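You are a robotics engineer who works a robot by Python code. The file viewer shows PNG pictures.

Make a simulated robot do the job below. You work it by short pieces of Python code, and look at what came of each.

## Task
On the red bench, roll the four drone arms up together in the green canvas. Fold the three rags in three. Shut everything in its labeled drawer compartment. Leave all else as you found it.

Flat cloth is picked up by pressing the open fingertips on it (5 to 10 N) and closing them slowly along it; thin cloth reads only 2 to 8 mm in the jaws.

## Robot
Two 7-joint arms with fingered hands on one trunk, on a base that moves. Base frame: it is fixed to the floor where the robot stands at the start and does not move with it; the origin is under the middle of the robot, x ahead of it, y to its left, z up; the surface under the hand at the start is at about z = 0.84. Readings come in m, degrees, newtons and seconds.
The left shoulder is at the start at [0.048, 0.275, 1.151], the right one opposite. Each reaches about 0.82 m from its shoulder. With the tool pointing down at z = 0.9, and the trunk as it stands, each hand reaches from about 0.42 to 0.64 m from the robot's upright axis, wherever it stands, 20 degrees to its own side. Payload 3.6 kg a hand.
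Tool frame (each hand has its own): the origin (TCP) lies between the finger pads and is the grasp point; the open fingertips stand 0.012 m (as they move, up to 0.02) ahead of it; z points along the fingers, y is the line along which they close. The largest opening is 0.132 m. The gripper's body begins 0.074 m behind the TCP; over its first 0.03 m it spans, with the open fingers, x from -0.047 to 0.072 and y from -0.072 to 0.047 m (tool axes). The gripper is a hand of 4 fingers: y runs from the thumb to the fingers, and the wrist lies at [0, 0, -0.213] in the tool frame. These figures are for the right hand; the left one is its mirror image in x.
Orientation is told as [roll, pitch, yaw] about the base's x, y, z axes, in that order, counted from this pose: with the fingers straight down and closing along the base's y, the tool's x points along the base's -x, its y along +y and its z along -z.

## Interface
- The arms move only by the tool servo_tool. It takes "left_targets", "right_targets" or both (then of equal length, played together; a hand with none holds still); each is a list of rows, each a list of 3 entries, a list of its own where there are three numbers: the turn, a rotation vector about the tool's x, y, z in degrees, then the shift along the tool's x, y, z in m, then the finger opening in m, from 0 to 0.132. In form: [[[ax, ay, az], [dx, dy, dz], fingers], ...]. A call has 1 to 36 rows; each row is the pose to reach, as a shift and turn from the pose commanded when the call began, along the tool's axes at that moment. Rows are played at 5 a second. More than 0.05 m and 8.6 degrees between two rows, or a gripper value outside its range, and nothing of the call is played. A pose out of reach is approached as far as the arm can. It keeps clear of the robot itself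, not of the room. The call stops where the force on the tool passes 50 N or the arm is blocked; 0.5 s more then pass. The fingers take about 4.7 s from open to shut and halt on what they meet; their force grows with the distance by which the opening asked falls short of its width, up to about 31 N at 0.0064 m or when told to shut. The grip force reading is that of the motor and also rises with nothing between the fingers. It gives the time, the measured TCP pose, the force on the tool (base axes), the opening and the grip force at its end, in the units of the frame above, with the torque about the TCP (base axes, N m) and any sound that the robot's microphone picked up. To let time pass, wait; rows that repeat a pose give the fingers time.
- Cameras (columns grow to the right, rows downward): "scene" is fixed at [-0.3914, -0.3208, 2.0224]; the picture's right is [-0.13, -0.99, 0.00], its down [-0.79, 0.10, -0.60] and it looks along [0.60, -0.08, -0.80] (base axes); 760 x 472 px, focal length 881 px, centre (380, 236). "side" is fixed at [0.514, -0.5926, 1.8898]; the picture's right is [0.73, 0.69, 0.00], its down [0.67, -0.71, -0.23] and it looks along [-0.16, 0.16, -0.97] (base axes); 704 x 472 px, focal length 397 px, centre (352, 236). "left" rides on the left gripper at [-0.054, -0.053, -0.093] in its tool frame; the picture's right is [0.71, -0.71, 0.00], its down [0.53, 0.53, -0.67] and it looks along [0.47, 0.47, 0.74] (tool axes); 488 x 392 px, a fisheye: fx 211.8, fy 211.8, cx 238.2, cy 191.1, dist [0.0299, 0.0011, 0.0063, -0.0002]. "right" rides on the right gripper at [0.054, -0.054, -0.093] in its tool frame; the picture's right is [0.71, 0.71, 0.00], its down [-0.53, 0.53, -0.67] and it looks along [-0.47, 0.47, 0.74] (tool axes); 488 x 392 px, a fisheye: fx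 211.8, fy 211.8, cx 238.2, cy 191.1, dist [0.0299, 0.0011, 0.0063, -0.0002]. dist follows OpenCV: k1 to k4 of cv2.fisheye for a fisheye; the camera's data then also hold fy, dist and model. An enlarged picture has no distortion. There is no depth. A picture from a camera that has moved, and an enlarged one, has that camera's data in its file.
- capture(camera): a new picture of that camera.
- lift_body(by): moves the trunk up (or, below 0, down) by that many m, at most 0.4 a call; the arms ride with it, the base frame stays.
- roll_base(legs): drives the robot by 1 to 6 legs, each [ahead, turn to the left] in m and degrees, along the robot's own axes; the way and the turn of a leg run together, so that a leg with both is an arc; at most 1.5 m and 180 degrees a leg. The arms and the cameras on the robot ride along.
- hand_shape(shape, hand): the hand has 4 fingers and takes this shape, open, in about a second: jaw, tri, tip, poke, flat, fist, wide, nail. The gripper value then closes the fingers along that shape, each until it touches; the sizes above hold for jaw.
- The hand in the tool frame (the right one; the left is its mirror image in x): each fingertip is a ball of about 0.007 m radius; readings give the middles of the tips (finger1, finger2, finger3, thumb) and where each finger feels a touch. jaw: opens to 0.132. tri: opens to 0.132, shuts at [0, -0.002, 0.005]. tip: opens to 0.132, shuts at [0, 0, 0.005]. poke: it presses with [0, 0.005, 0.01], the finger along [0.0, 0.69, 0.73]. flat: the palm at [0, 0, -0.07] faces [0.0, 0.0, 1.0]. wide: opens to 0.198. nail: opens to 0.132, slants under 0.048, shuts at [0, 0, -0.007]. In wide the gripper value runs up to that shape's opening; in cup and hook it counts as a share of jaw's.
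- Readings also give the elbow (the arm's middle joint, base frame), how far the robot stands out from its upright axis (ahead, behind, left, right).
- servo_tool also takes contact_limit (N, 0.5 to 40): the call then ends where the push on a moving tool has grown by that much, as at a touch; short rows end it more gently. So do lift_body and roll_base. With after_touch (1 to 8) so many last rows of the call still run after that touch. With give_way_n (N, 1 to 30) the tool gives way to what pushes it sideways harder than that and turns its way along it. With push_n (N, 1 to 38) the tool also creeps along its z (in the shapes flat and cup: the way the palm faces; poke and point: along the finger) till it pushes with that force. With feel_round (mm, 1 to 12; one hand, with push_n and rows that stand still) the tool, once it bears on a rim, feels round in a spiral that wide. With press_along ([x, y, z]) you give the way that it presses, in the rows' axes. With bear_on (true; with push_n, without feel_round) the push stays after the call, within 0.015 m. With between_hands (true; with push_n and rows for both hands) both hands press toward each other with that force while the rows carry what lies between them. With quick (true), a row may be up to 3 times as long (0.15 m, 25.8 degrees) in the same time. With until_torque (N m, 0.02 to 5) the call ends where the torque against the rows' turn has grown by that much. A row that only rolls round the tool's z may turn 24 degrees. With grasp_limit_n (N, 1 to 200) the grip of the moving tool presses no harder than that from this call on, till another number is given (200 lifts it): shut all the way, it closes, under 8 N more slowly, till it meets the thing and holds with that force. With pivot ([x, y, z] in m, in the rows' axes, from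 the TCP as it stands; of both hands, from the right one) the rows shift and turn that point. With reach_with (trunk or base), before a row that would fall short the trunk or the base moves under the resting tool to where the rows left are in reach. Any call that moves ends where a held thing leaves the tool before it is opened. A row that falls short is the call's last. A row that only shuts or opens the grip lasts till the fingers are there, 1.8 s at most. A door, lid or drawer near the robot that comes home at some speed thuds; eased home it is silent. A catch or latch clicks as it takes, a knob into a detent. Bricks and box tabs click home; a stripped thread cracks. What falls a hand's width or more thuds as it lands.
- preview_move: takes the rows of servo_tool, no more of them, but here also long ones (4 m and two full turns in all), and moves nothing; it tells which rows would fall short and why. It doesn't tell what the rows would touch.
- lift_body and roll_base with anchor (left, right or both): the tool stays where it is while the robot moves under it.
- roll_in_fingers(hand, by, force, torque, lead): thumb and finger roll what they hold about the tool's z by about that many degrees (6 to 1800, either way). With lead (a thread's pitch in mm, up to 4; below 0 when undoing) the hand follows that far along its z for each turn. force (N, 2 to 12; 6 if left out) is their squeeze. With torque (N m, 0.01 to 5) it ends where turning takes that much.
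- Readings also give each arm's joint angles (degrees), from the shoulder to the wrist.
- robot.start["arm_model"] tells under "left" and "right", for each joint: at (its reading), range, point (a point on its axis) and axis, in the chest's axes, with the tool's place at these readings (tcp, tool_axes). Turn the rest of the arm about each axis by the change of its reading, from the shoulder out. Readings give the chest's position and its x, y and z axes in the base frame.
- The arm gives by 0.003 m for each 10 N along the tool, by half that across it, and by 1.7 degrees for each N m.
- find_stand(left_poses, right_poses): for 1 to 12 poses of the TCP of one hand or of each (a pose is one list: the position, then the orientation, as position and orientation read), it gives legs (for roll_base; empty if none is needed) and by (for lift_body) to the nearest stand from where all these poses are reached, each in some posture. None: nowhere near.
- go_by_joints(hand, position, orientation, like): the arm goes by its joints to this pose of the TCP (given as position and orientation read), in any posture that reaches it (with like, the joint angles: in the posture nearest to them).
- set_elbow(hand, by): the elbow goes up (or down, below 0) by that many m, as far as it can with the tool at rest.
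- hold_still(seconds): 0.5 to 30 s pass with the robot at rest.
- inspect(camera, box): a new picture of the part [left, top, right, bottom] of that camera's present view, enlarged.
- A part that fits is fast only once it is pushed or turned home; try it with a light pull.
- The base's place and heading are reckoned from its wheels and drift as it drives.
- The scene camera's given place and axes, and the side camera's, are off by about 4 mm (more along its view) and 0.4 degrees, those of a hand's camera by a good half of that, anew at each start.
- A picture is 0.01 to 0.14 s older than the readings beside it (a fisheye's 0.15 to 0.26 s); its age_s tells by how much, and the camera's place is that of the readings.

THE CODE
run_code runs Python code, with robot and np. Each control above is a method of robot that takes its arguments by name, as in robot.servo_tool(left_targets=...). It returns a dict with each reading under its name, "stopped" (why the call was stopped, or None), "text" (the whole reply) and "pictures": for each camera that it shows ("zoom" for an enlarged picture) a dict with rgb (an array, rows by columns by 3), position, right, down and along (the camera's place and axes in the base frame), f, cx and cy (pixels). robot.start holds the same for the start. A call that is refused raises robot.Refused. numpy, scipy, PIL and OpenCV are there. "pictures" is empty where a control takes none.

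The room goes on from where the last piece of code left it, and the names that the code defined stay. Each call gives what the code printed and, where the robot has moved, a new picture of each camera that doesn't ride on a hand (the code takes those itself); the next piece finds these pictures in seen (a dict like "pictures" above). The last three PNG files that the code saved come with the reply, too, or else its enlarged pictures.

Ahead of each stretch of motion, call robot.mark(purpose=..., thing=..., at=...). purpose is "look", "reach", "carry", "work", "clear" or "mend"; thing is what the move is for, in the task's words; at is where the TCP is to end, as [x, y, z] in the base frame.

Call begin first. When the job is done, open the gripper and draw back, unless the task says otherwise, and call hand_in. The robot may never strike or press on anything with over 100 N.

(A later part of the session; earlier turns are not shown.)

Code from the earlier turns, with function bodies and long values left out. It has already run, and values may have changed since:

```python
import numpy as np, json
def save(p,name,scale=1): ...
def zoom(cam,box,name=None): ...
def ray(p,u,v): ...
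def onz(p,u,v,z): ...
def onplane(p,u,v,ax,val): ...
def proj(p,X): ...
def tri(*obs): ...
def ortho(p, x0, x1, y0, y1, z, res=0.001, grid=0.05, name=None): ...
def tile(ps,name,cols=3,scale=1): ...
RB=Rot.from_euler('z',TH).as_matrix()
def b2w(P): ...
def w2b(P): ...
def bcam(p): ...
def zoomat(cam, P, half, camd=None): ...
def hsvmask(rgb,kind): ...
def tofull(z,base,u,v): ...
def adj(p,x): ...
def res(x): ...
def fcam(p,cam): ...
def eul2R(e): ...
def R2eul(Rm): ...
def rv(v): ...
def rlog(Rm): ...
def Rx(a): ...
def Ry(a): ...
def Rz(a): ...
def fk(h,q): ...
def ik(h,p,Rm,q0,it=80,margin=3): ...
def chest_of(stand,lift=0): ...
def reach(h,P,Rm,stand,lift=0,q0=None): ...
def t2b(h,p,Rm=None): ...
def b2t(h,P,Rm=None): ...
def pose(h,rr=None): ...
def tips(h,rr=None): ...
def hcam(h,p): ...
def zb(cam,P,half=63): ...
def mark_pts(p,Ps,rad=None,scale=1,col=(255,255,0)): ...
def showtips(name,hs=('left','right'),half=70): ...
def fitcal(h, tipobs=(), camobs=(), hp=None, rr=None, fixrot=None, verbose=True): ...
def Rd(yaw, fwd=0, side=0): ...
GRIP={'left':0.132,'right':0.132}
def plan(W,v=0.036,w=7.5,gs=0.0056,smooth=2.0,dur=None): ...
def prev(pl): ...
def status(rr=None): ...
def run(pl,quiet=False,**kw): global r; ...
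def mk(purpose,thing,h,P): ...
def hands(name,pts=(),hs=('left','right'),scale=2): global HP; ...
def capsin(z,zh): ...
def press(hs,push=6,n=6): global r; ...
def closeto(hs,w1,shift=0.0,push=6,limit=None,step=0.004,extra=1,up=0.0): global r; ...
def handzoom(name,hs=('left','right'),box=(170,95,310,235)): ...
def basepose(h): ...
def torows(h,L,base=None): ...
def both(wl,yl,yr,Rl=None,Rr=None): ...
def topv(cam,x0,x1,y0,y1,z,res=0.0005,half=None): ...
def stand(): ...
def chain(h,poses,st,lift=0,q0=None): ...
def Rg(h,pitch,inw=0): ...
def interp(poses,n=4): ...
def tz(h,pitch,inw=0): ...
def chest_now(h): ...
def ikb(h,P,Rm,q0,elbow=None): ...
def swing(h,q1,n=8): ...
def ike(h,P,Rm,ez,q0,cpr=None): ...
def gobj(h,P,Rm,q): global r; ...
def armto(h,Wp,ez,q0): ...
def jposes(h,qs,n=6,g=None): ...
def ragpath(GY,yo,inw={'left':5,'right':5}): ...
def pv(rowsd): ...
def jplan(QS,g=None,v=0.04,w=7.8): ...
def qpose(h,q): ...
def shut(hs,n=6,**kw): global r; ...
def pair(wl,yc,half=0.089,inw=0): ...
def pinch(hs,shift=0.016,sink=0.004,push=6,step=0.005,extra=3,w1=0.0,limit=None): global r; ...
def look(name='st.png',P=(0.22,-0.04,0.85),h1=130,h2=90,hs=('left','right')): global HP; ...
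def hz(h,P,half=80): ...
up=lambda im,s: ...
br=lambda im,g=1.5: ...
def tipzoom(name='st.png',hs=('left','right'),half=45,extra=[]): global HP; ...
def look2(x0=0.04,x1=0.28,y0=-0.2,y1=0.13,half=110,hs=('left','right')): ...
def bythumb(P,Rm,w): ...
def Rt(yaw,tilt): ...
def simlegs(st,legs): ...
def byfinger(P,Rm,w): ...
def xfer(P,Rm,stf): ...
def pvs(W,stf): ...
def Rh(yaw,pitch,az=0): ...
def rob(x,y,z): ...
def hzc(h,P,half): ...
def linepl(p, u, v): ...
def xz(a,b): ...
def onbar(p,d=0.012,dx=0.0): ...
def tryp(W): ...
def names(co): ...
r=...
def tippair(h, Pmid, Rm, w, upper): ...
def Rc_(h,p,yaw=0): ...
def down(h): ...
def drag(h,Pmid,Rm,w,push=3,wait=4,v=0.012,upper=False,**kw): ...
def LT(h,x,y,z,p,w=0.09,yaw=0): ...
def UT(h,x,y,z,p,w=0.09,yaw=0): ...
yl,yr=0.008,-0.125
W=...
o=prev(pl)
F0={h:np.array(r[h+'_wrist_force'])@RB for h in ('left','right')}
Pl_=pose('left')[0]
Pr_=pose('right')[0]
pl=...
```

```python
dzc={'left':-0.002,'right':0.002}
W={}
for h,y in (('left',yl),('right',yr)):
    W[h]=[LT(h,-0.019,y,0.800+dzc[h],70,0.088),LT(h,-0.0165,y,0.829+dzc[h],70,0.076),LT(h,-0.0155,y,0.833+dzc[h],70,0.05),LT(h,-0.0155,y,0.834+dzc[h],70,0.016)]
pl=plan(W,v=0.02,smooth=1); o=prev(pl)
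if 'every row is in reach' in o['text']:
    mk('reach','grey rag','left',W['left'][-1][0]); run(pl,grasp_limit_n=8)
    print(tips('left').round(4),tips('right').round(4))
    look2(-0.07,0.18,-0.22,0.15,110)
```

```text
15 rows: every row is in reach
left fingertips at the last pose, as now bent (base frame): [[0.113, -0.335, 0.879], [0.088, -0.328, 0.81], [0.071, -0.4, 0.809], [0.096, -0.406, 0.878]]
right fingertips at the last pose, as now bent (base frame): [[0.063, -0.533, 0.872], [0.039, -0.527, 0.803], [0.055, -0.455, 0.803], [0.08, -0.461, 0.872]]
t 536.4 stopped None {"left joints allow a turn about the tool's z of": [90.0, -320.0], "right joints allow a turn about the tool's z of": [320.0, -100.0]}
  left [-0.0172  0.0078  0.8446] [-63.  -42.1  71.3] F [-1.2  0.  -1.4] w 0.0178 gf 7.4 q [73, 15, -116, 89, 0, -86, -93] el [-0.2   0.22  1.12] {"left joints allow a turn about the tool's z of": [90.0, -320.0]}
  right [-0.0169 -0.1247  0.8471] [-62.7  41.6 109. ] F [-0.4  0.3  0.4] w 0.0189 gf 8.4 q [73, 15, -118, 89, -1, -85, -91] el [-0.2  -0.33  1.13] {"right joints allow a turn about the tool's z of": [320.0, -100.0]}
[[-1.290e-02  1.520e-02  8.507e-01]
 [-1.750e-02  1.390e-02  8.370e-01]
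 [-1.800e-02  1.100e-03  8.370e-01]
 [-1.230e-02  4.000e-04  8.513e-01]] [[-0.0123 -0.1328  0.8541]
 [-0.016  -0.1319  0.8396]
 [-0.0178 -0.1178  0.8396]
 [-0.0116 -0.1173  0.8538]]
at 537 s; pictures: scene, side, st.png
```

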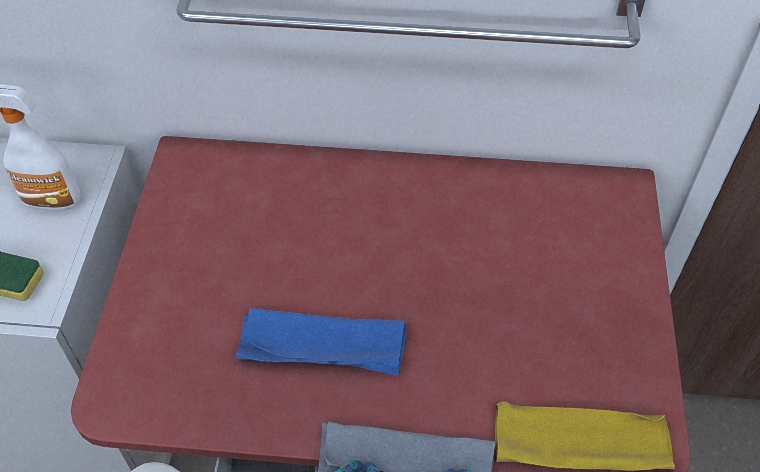

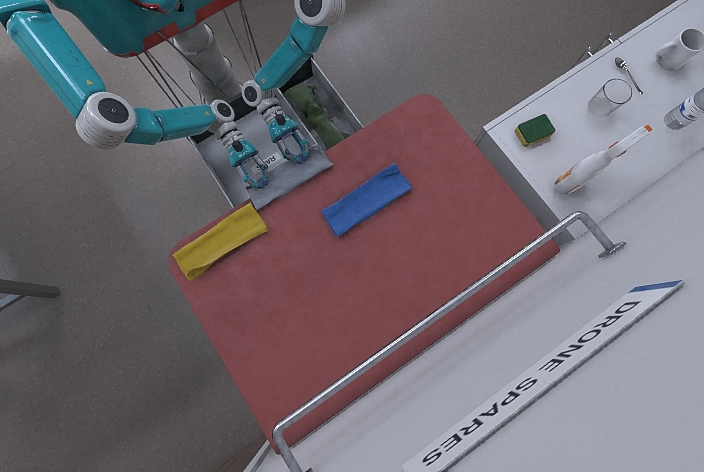

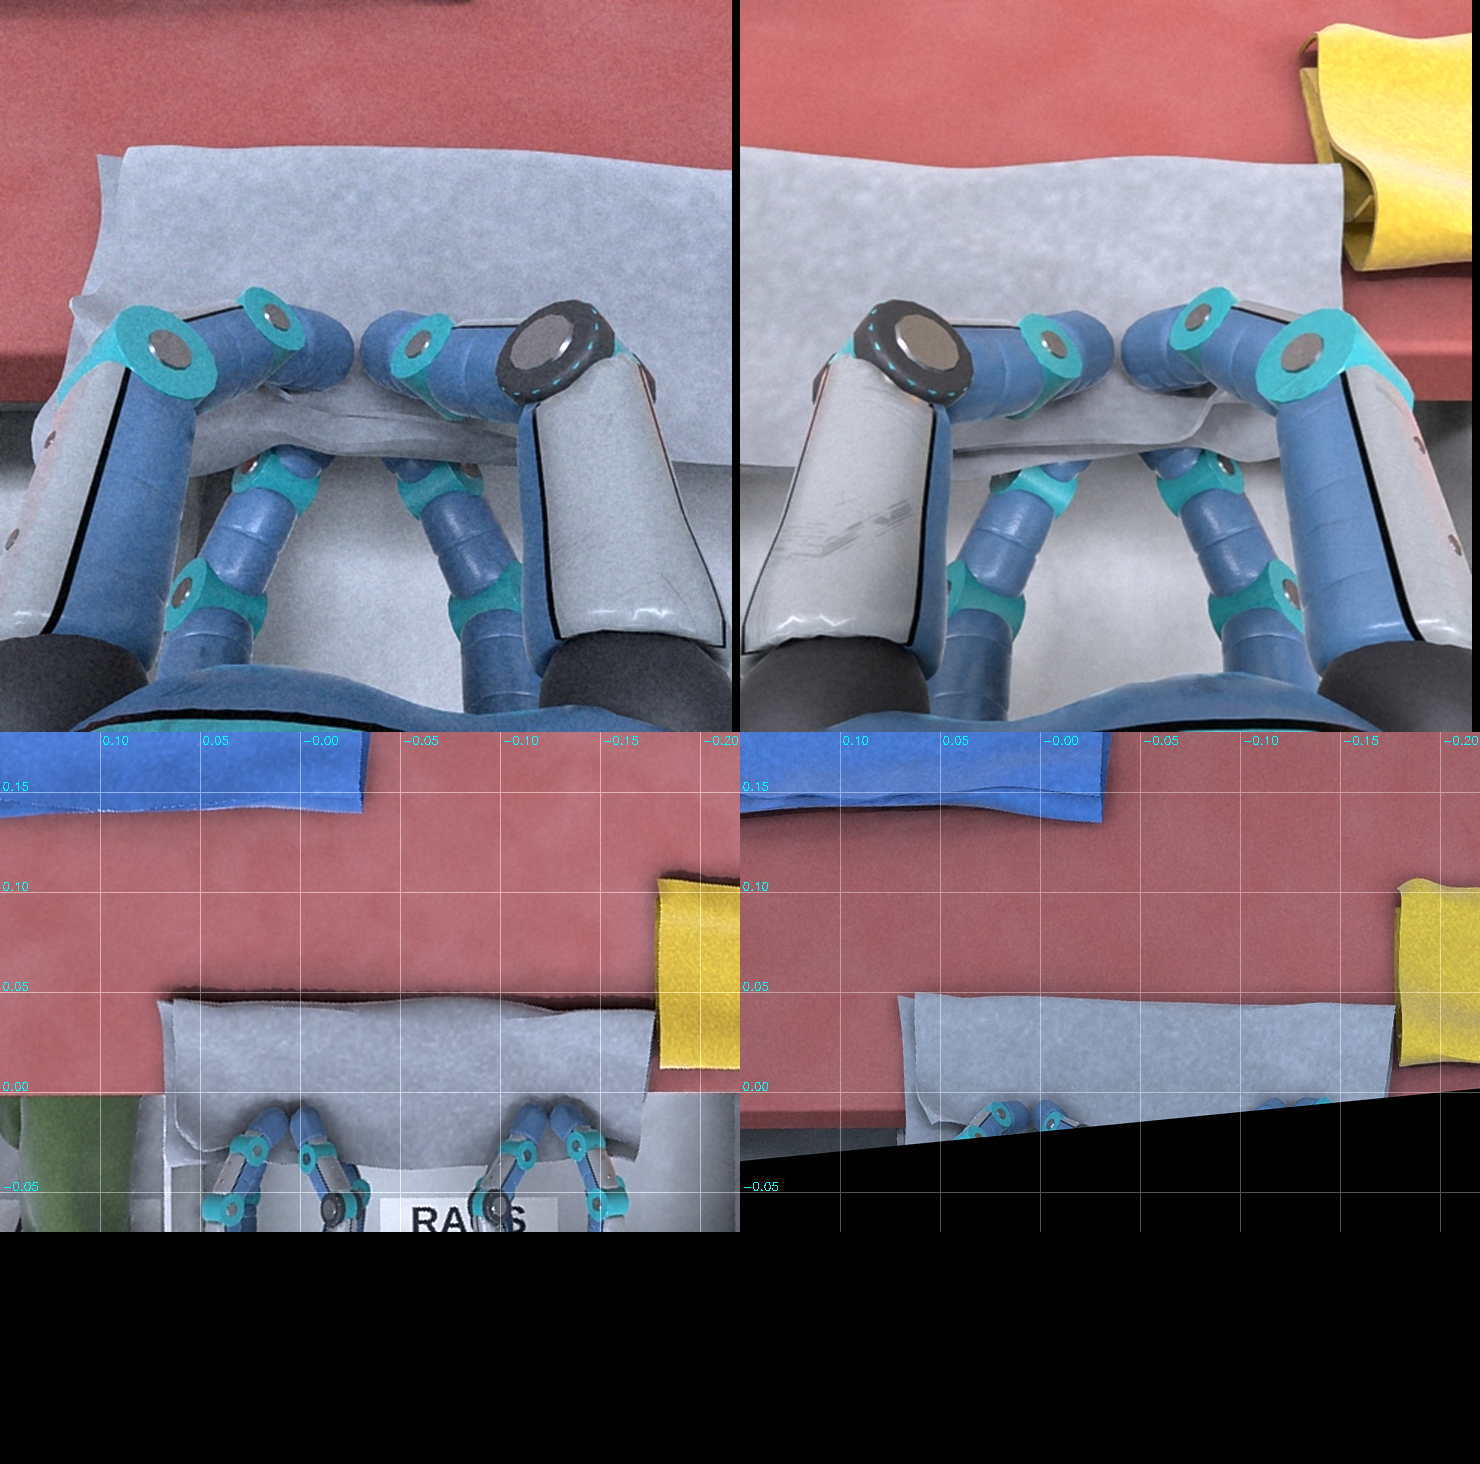

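```python
def both(wl,ys,g=0.004,dz=dzc):
    return {h:[([x,y+dy,z+dz[h]],Rc_(h,p),g if gg is None else gg) for (x,dy,z,p,gg) in wl] for h,y in zip(('left','right'),ys)}
W=both([(-0.025,0,0.847,70,None),(-0.060,0,0.846,70,None),(-0.080,-0.012,0.835,66,None),(-0.082,-0.027,0.812,60,None)],(yl,yr))
pl=plan(W,v=0.012,smooth=2); o=prev(pl)
if 'every row is in reach' in o['text']:
    mk('carry','grey rag','left',[-0.047,yl-0.027,0.74]); run(pl)
    tipzoom(half=125,extra=[br(topv('side',-0.2,0.08,-0.26,0.12,0.80),1.3)])
```

```text
12 rows: every row is in reach
left fingertips at the last pose, as now bent (base frame): [[0.026, -0.372, 0.816], [0.018, -0.371, 0.805], [0.015, -0.384, 0.804], [0.023, -0.386, 0.817]]
right fingertips at the last pose, as now bent (base frame): [[-0.011, -0.513, 0.811], [-0.018, -0.511, 0.799], [-0.015, -0.497, 0.799], [-0.007, -0.499, 0.811]]
t 539.5 stopped None {"left joints allow a turn about the tool's z of": [80.0, -290.0], "right joints allow a turn about the tool's z of": [320.0, -110.0]}
  left [-0.0829 -0.0194  0.8094] [-50.5 -37.5  63.3] F [-0.8 -0.3 -2.2] w 0.0155 gf 8.5 q [70, 11, -114, 92, 7, -88, -94] el [-0.21  0.2   1.1 ] {"left joints allow a turn about the tool's z of": [80.0, -290.0]}
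  right [-0.0822 -0.1524  0.8141] [-50.9  37.6 116.7] F [-0.8  0.4 -0.5] w 0.0155 gf 8.1 q [70, 20, -119, 100, 1, -87, -90] el [-0.21 -0.36  1.12] {"right joints allow a turn about the tool's z of": [320.0, -110.0]}
at 540 s; pictures: scene, side, st.png
```

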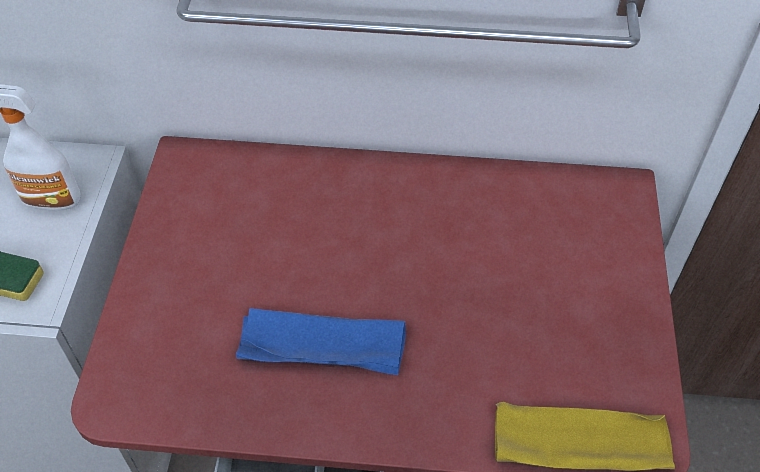

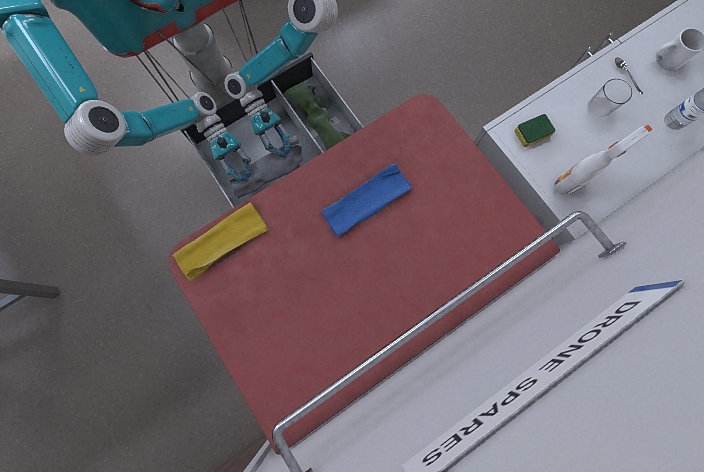

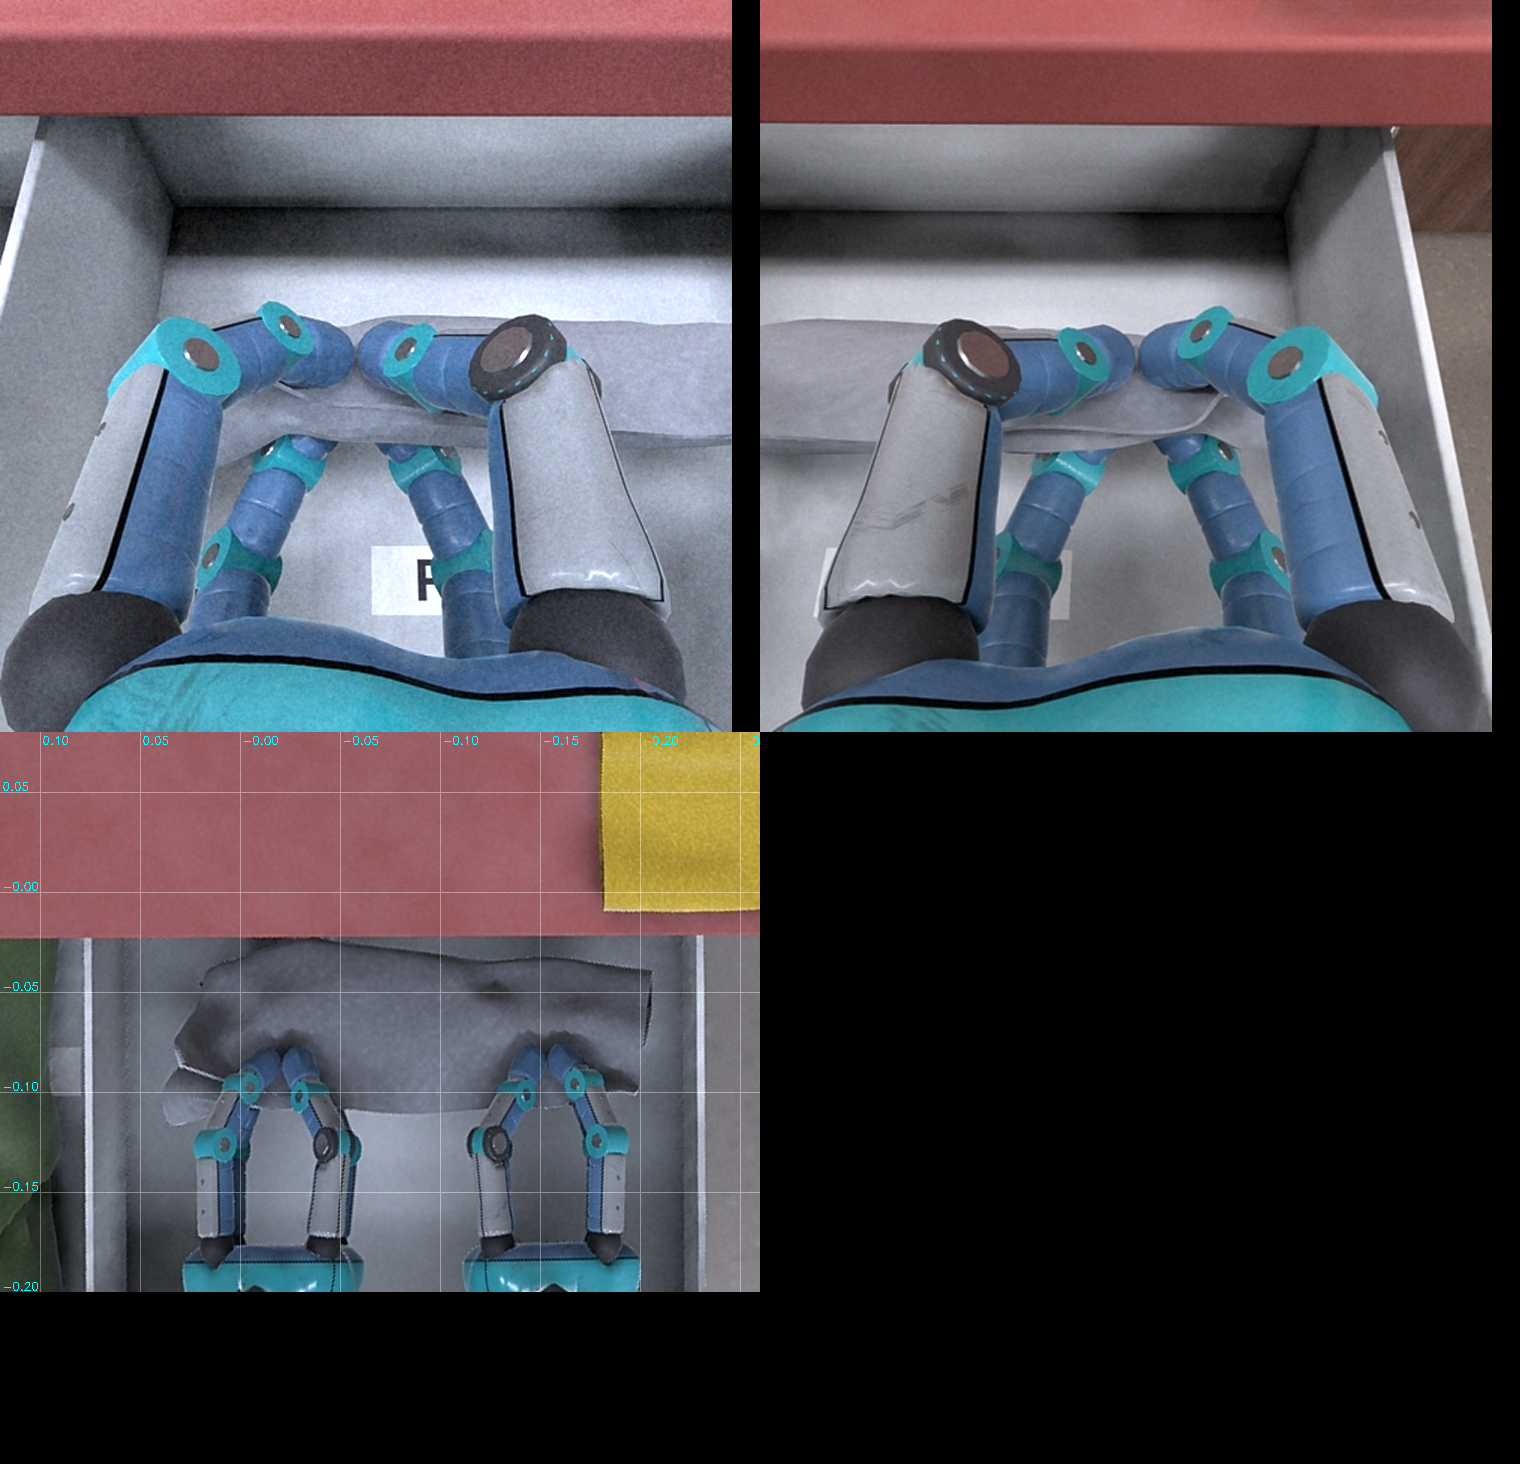

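```python
yl1,yr1=yl-0.025,yr-0.025
W=both([(-0.055,0,0.790,60,None),(-0.020,0,0.779,60,None),(-0.024,0,0.767,58,None),(-0.040,0,0.750,55,None),(-0.055,0,0.740,52,None)],(yl1,yr1))
pl=plan(W,v=[0.016,0.014,0.008,0.008,0.008],smooth=1.5); o=prev(pl)
if 'every row is in reach' in o['text']:
    run(pl)
    print(tips('left').round(4),tips('right').round(4))
    HP={h:robot.capture(camera=h)['pictures'][h] for h in ('left','right')}
    tile([br(up(HP[h]['rgb'],1.6),1.7) for h in HP]+[br(topv('side',-0.2,0.08,-0.26,0.12,0.725),1.5)],'st.png',2)
```

```text
14 rows: every row is in reach
left fingertips at the last pose, as now bent (base frame): [[0.054, -0.376, 0.744], [0.046, -0.375, 0.733], [0.042, -0.388, 0.733], [0.051, -0.39, 0.744]]
right fingertips at the last pose, as now bent (base frame): [[0.017, -0.517, 0.738], [0.008, -0.515, 0.727], [0.011, -0.502, 0.728], [0.02, -0.503, 0.738]]
t 543.1 stopped None {"left joints allow a turn about the tool's z of": [90.0, -260.0], "right joints allow a turn about the tool's z of": [290.0, -100.0]}
  left [-0.0545 -0.0165  0.7383] [-42.2 -34.   58.5] F [-0.6 -0.8 -2. ] w 0.0155 gf 8.0 q [64, 8, -114, 75, 10, -70, -98] el [-0.23  0.19  1.07] {"left joints allow a turn about the tool's z of": [90.0, -260.0]}
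  right [-0.0552 -0.15    0.7412] [-41.9  33.8 121.8] F [-0.4  0.6 -0.6] w 0.0155 gf 7.6 q [65, 16, -119, 83, 6, -69, -93] el [-0.22 -0.34  1.09] {"right joints allow a turn about the tool's z of": [290.0, -100.0]}
[[-0.0477 -0.009   0.742 ]
 [-0.0563 -0.011   0.7316]
 [-0.0576 -0.0232  0.7314]
 [-0.048  -0.0228  0.742 ]] [[-0.0476 -0.1574  0.7454]
 [-0.0567 -0.1572  0.7338]
 [-0.0577 -0.1435  0.7349]
 [-0.049  -0.1429  0.7448]]
at 543 s; pictures: scene, side, st.png
```

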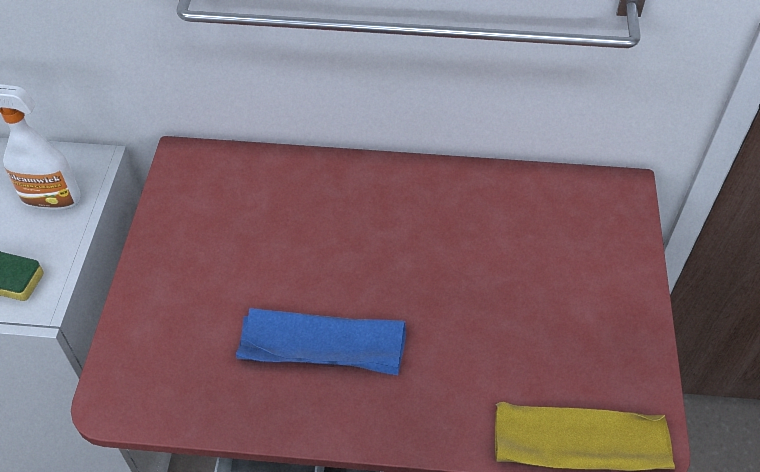

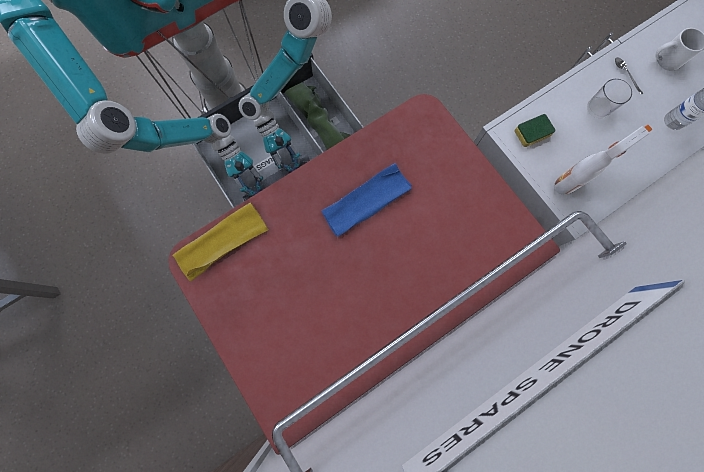

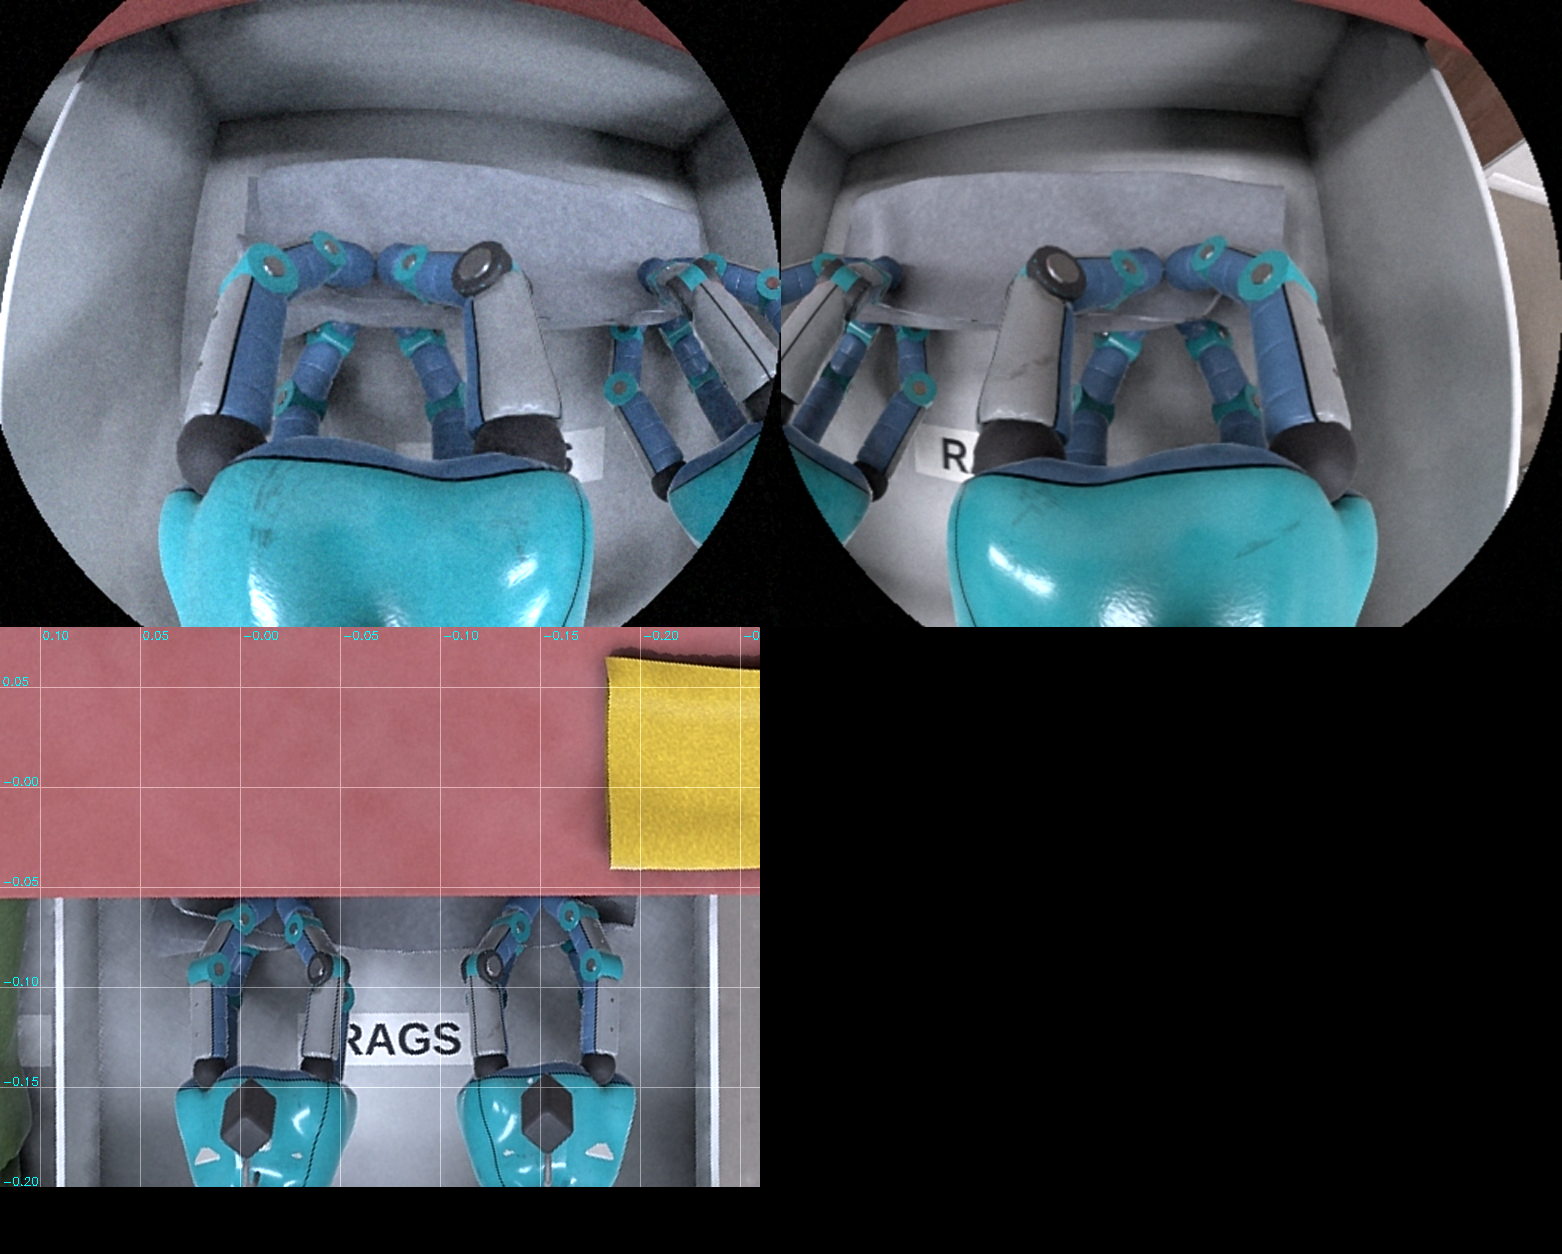

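```python
ql=hcam('left',HP['left']); qr=hcam('right',HP['right'])
for nm,q,u,v,z in (('wall L',ql,390,108,0.718),('wall L corner',ql,219,122,0.718),('far L',ql,370,158,0.724),('far L end',ql,249,178,0.72),('far mid',ql,520,172,0.724),('wall R',qr,1170-781,109,0.718),('wall R corner',qr,1303-781,117,0.718),('far R',qr,1170-781,173,0.724),('far R end',qr,1284-781,187,0.724)):
    print(nm,onplane(q,u/1.6,v/1.6,2,z).round(3))
print(ql['position'].round(3),qr['position'].round(3))
```

```text
wall L [ 0.047 -0.021  0.718]
wall L corner [0.047 0.073 0.718]
far L [ 0.01  -0.012  0.724]
far L end [0.005 0.047 0.72 ]
far mid [ 0.006 -0.082  0.724]
wall R [ 0.049 -0.156  0.718]
wall R corner [ 0.051 -0.23   0.718]
far R [ 0.004 -0.155  0.724]
far R end [-0.001 -0.209  0.724]
[-0.081 -0.017  0.854] [-0.081 -0.151  0.859]
at 543 s; pictures: none, as the robot has not moved
```

```python
W=both([(-0.026,0,0.737,52,None)],(yl1,yr1))
pl=plan(W,v=0.008,smooth=1.5); run(pl,quiet=True)
if not r['stopped']:
    xs=-0.028
    W={h:[LT(h,xs,y,0.7285+dzc[h],50,0.016),LT(h,xs-0.002,y,0.7285+dzc[h],46,0.036),LT(h,xs-0.04,y,0.731+dzc[h],44,0.046),LT(h,xs-0.06,y,0.775+dzc[h],44,0.062)] for h,y in (('left',yl1),('right',yr1))}
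    for h in W: GRIP[h]=0.012
    pl=plan(W,v=[0.01,0.01,0.025,0.025],smooth=1); o=prev(pl)
    mk('clear','grey rag','left',W['left'][-1][0]); run(pl)
else: status()
HP={h:robot.capture(camera=h)['pictures'][h] for h in ('left','right')}
tile([br(up(HP[h]['rgb'],1.6),1.7) for h in HP]+[br(topv('side',-0.03,0.16,-0.46,-0.14,0.85),1.2),br(topv('scene',-0.03,0.16,-0.46,-0.14,0.85),1.2)],'st.png',2)
```

```text
10 rows: every row is in reach
left fingertips at the last pose, as now bent (base frame): [[0.037, -0.372, 0.8], [0.027, -0.371, 0.791], [0.023, -0.384, 0.791], [0.033, -0.386, 0.8]]
right fingertips at the last pose, as now bent (base frame): [[0.0, -0.513, 0.795], [-0.01, -0.511, 0.785], [-0.007, -0.498, 0.787], [0.004, -0.499, 0.795]]
t 547.4 stopped None {"left joints allow a turn about the tool's z of": [90.0, -250.0], "right joints allow a turn about the tool's z of": [280.0, -100.0]}
  left [-0.0723 -0.0164  0.7959] [-34.4 -29.1  54.2] F [-0.8 -0.3 -1.7] w 0.0614 gf 0.1 q [73, 15, -110, 92, 22, -73, -102] el [-0.2   0.22  1.12] {"left joints allow a turn about the tool's z of": [90.0, -250.0]}
  right [-0.0729 -0.1502  0.7999] [-34.2  29.2 125.8] F [-0.6  0.4 -0.6] w 0.0614 gf 0.0 q [75, 22, -116, 99, 18, -70, -97] el [-0.2  -0.36  1.15] {"right joints allow a turn about the tool's z of": [280.0, -100.0]}
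at 547 s; pictures: scene, side, st.png
```

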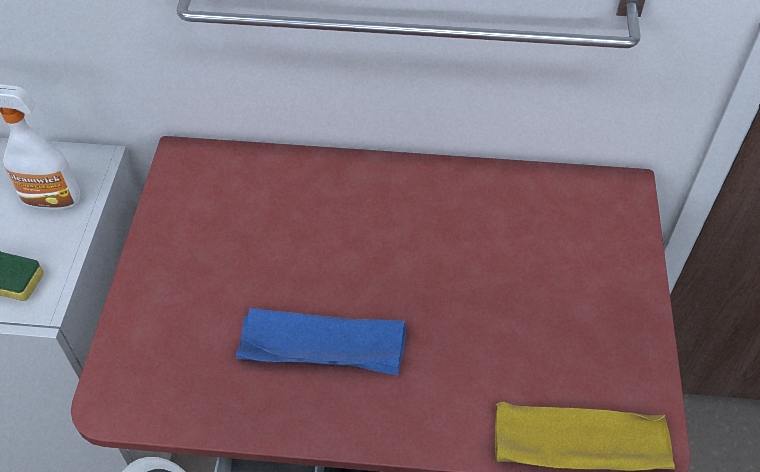

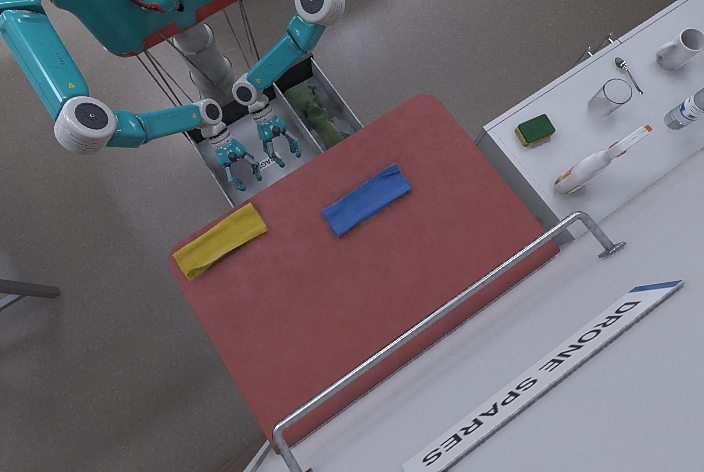

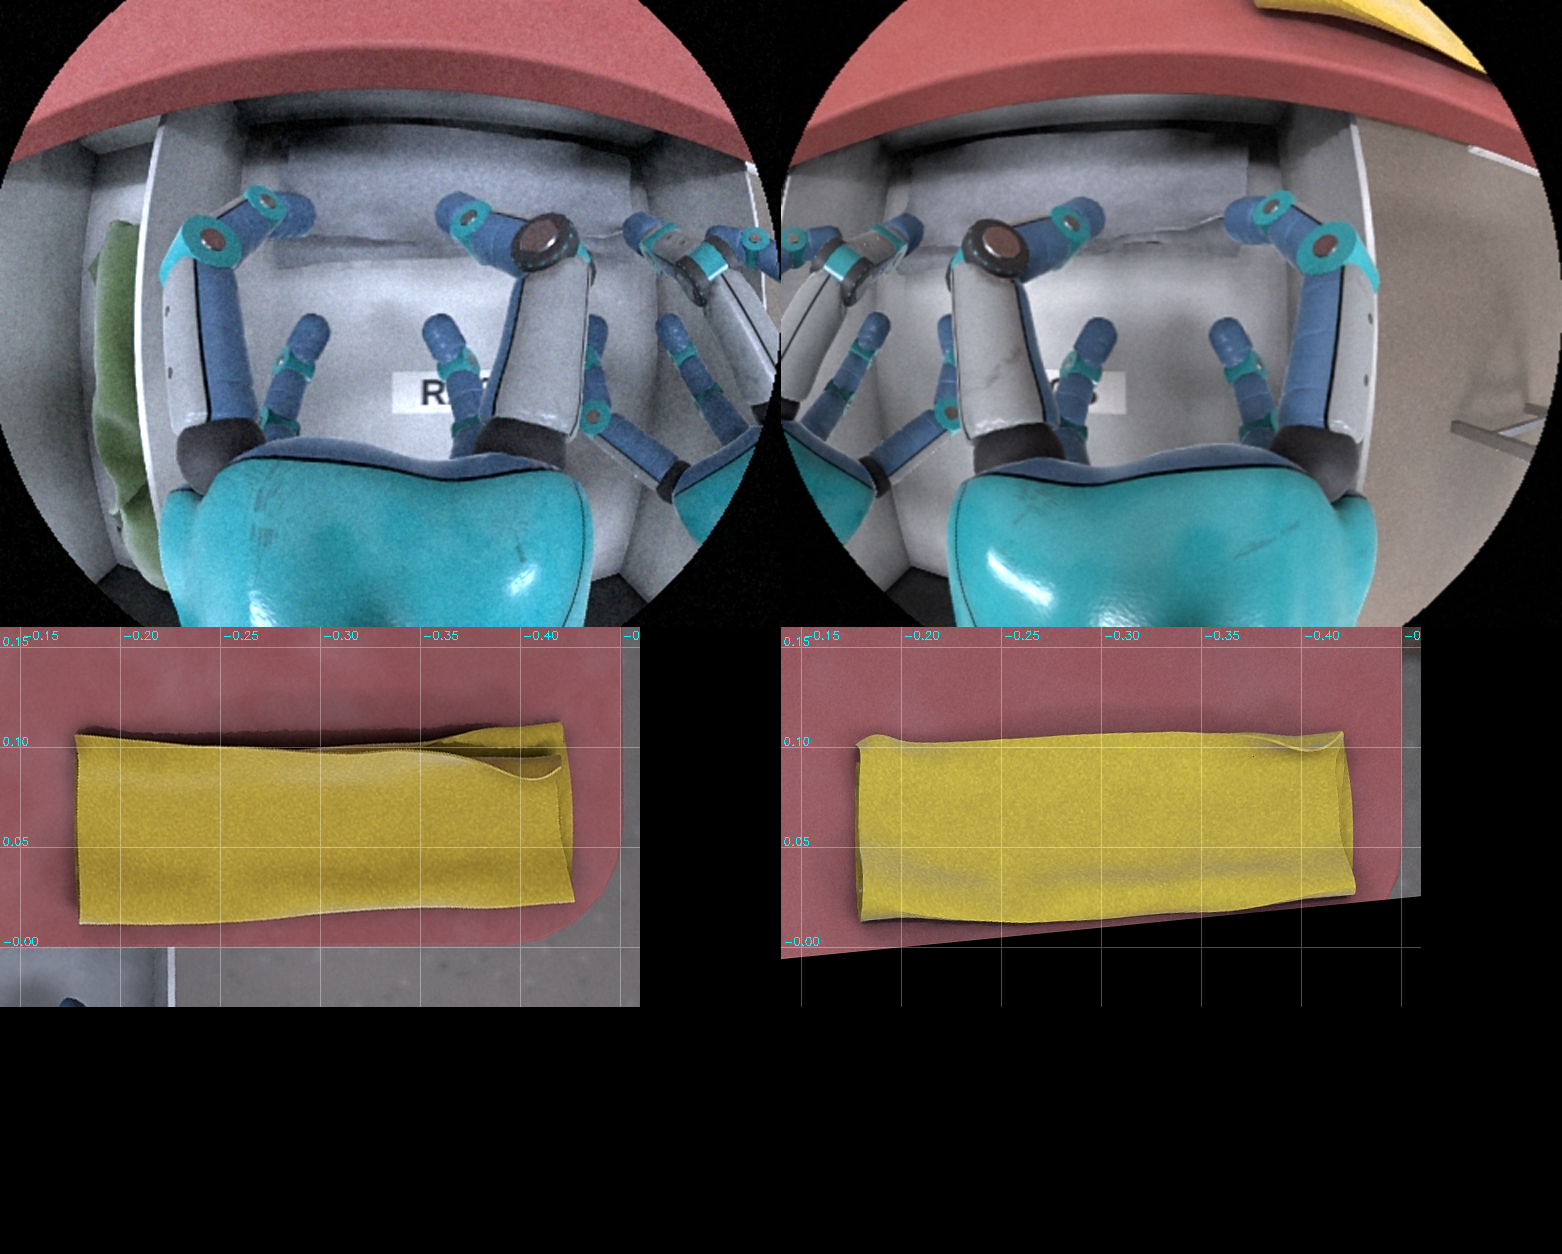

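```python
def hortho(h,x0,x1,y0,y1,z,res=0.0005): return ortho(hcam(h,HP[h]),x0,x1,y0,y1,z,res=res,grid=0.05)
try:
    o1=[br(hortho(h,-0.12,0.07,-0.25,0.10,0.724),2.0) for h in ('left','right')]
except Exception as e:
    print(e); o1=[]
W={'right':[LT('right',-0.075,-0.165,0.85,43,0.076),LT('right',-0.02,-0.225,0.885,42,0.09),LT('right',0.052,-0.272,0.88,42,0.09,1),LT('right',0.058,-0.275,0.862,42,0.09,1)],
   'left':[LT('left',-0.095,-0.005,0.80,50,0.074),LT('left',-0.105,0.004,0.812,57,0.086),LT('left',-0.11,0.008,0.818,62,0.09),LT('left',-0.11,0.008,0.818,63,0.09)]}
pl=plan(W,v=[0.036,0.036,0.036,0.012],smooth=1.5); o=prev(pl)
if 'every row is in reach' in o['text']:
    mk('reach','yellow rag','right',W['right'][-1][0]); run(pl); print(tips('right').round(4))
    tipzoom(half=125,hs=('right',),extra=[br(topv('side',-0.03,0.16,-0.46,-0.14,0.85),1.2)]+o1)
```

```text
11 rows: every row is in reach
left fingertips at the last pose, as now bent (base frame): [[0.03, -0.326, 0.877], [0.007, -0.32, 0.829], [-0.005, -0.372, 0.83], [0.018, -0.378, 0.877]]
right fingertips at the last pose, as now bent (base frame): [[0.133, -0.691, 0.898], [0.094, -0.684, 0.862], [0.106, -0.631, 0.862], [0.144, -0.64, 0.898]]
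t 550.1 stopped None {"left joints allow a turn about the tool's z of": [80.0, -320.0], "right joints allow a turn about the tool's z of": [360.0, -90.0]}
  left [-0.099   0.0073  0.8535] [-54.  -39.   65.4] F [-0.7  0.1 -1.9] w 0.0884 gf 0.1 q [74, 15, -116, 106, 6, -96, -91] el [-0.2   0.22  1.13] {"left joints allow a turn about the tool's z of": [80.0, -320.0]}
  right [ 0.0814 -0.2739  0.8914] [-32.4  28.2 127.5] F [-0.9 -0.  -0.3] w 0.0884 gf 0.0 q [87, 42, -116, 87, 36, -39, -120] el [-0.2  -0.44  1.25] {"right joints allow a turn about the tool's z of": [360.0, -90.0]}
[[ 0.1128 -0.3112  0.9129]
 [ 0.0588 -0.3108  0.8637]
 [ 0.0569 -0.2381  0.8638]
 [ 0.1122 -0.2364  0.912 ]]
at 550 s; pictures: scene, side, st.png
```

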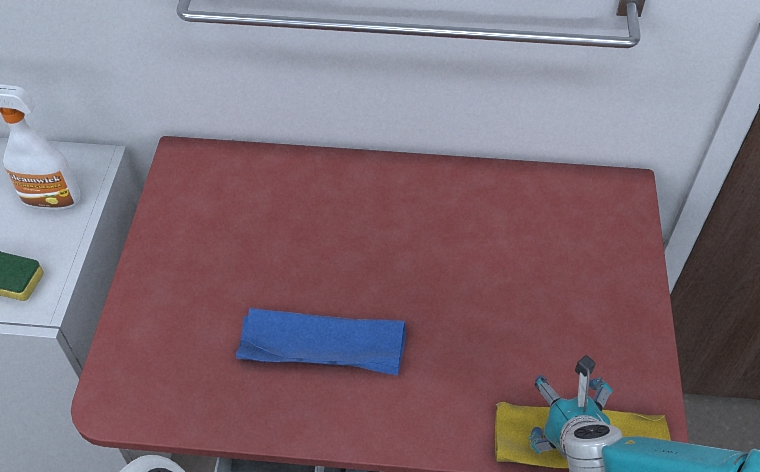

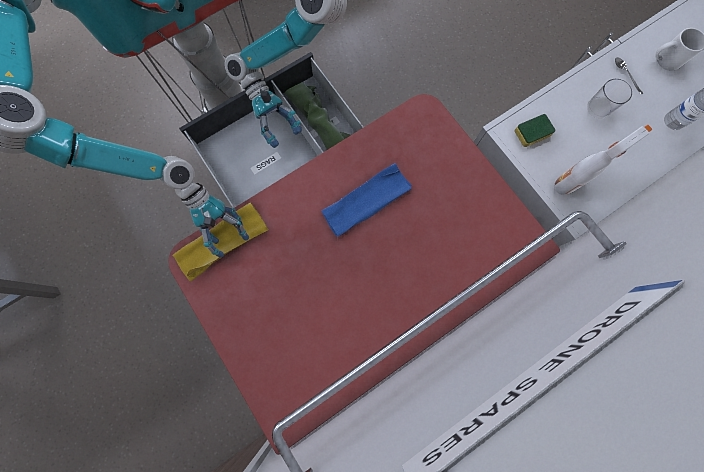

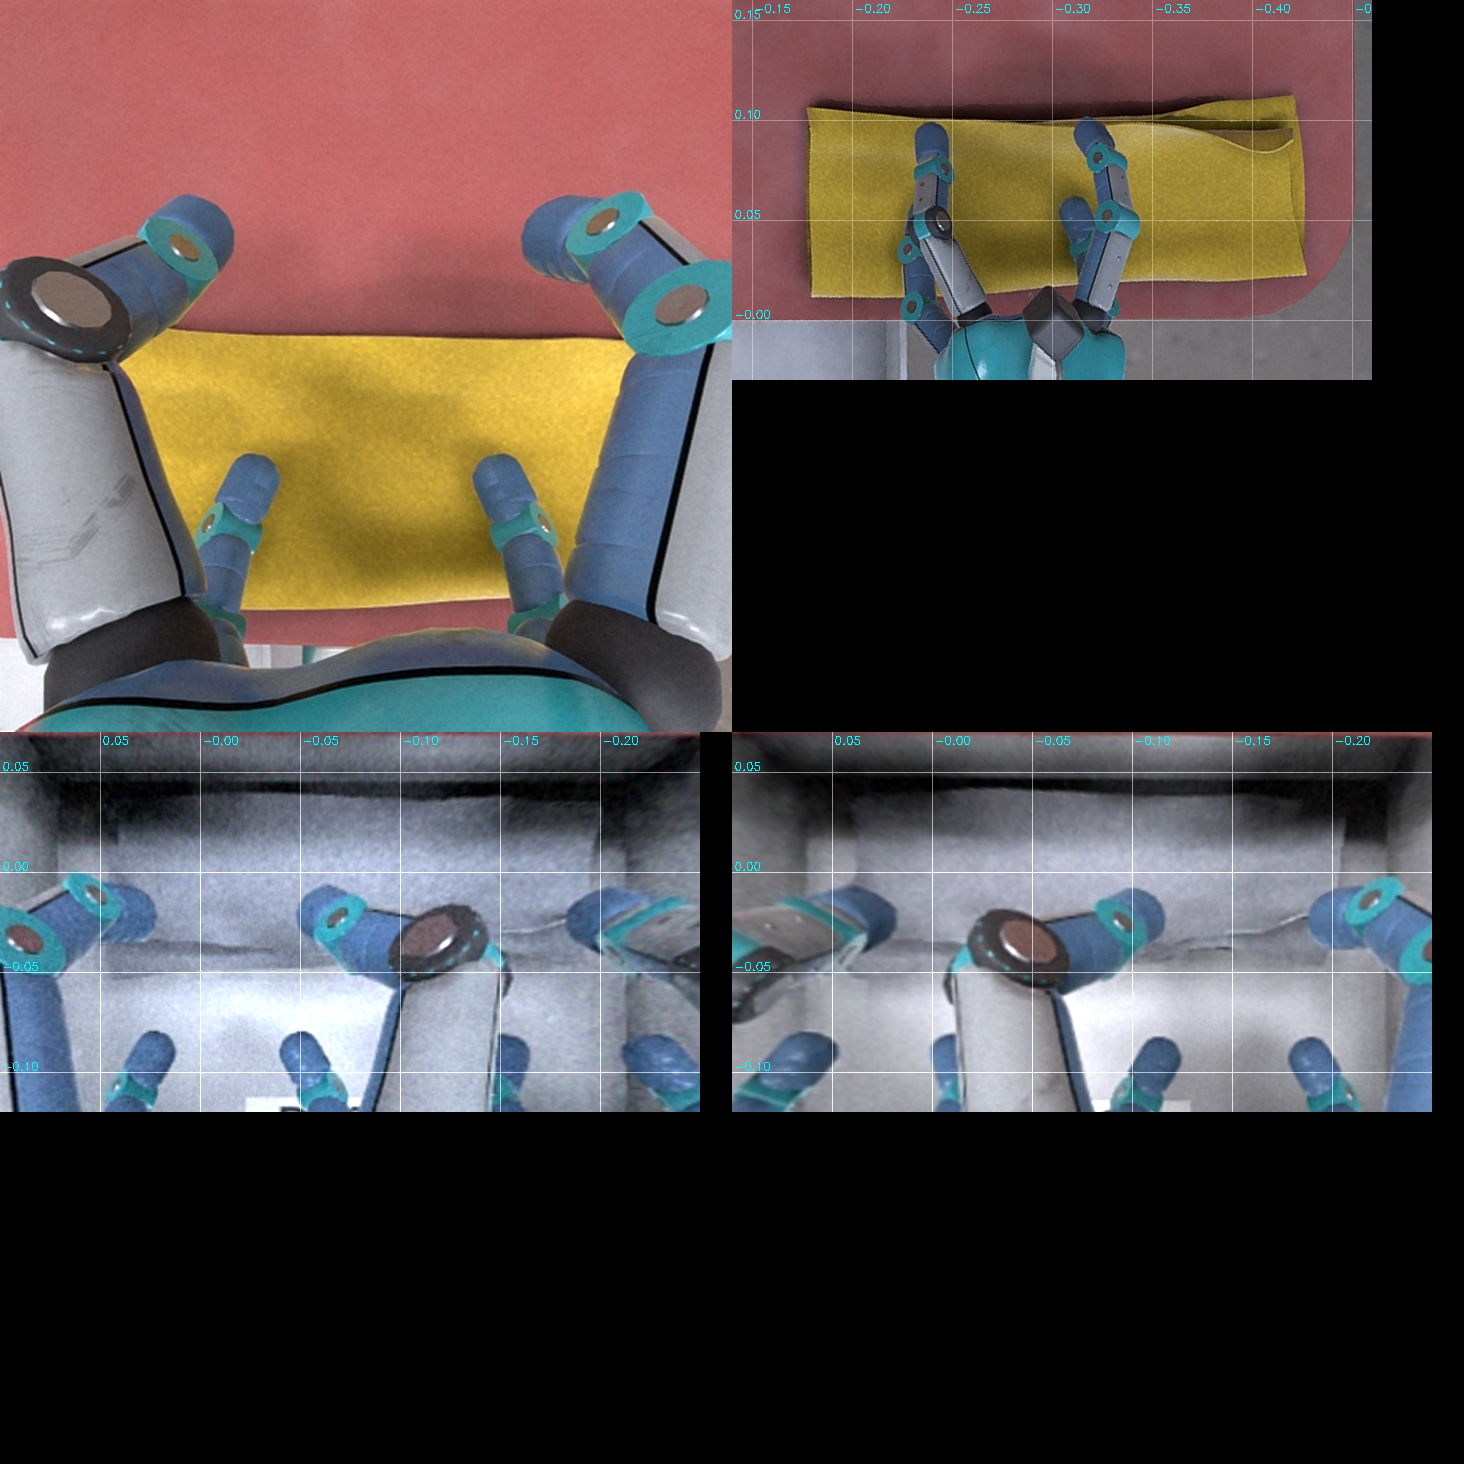

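```python
def drag2(h,pts,w,push=2.5,sink=0.0,wait=0,v=0.014):
    P0_,R0_=pose(h); z=P0_[2]-sink; W=[]
    for (x,y,p,yaw) in pts:
        Rm=Rc_(h,p,yaw); P=tippair(h,[x,y,0.85],Rm,w,False); P[2]=z+(P[2]-tippair(h,[x,y,0.85],R0_,w,False)[2]); W.append((P,Rm,None))
    pre=[]
    if sink: pre=[(P0_-[0,0,sink*k/2],R0_,GRIP[h]) for k in (1,2)]+[(P0_-[0,0,sink],R0_,GRIP[h])]*wait
    L=plan({h:W},v=v,smooth=2)[h]
    if sink:
        # the drag rows start from the sunk height
        d0=np.linalg.norm((W[0][0]-P0_)[:2])
        L=[(np.array([P[0],P[1],P[2]-sink*max(0,1-np.linalg.norm((P-P0_)[:2])/d0)]),Rm,g) for P,Rm,g in L]
    pl={h:pre+L}; o=prev(pl)
    if 'every row is in reach' in o['text']: run(pl,push_n=push,press_along=down(h))
    print(tips(h).round(4))
mk('carry','yellow rag','right',tippair('right',[0.022,-0.051,0.852],Rc_('right',42,-1),0.09,False))
drag2('right',[(0.052,-0.195,42,0.3)],0.09,sink=0.009,wait=3,v=0.012)
tipzoom(half=125,hs=('right',),extra=[br(topv('side',-0.05,0.16,-0.40,-0.02,0.85),1.2),br(topv('scene',-0.05,0.16,-0.40,-0.02,0.85),1.2)])
```

```text
14 rows: every row is in reach
right fingertips at the last pose, as now bent (base frame): [[0.15, -0.625, 0.896], [0.097, -0.613, 0.847], [0.113, -0.542, 0.847], [0.167, -0.554, 0.895]]
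t 553.3 stopped None {"right joints allow a turn about the tool's z of": [330.0, -90.0]}
  left [-0.0992  0.0073  0.8537] [-54.  -39.   65.4] F [-0.7  0.  -1.9] w 0.0884 gf 0.2 q [74, 15, -116, 106, 6, -96, -91] el [-0.2   0.22  1.13] {}
  right [ 0.0756 -0.1956  0.881 ] [-32.7  28.5 126.9] F [-1.  -0.6  2.4] w 0.0907 gf 0.1 q [86, 30, -114, 83, 38, -46, -118] el [-0.19 -0.39  1.23] {"right joints allow a turn about the tool's z of": [330.0, -90.0]}
[[ 0.1065 -0.2331  0.9028]
 [ 0.0526 -0.2331  0.8528]
 [ 0.0511 -0.1587  0.8519]
 [ 0.1066 -0.1583  0.9018]]
at 553 s; pictures: scene, side, st.png
```

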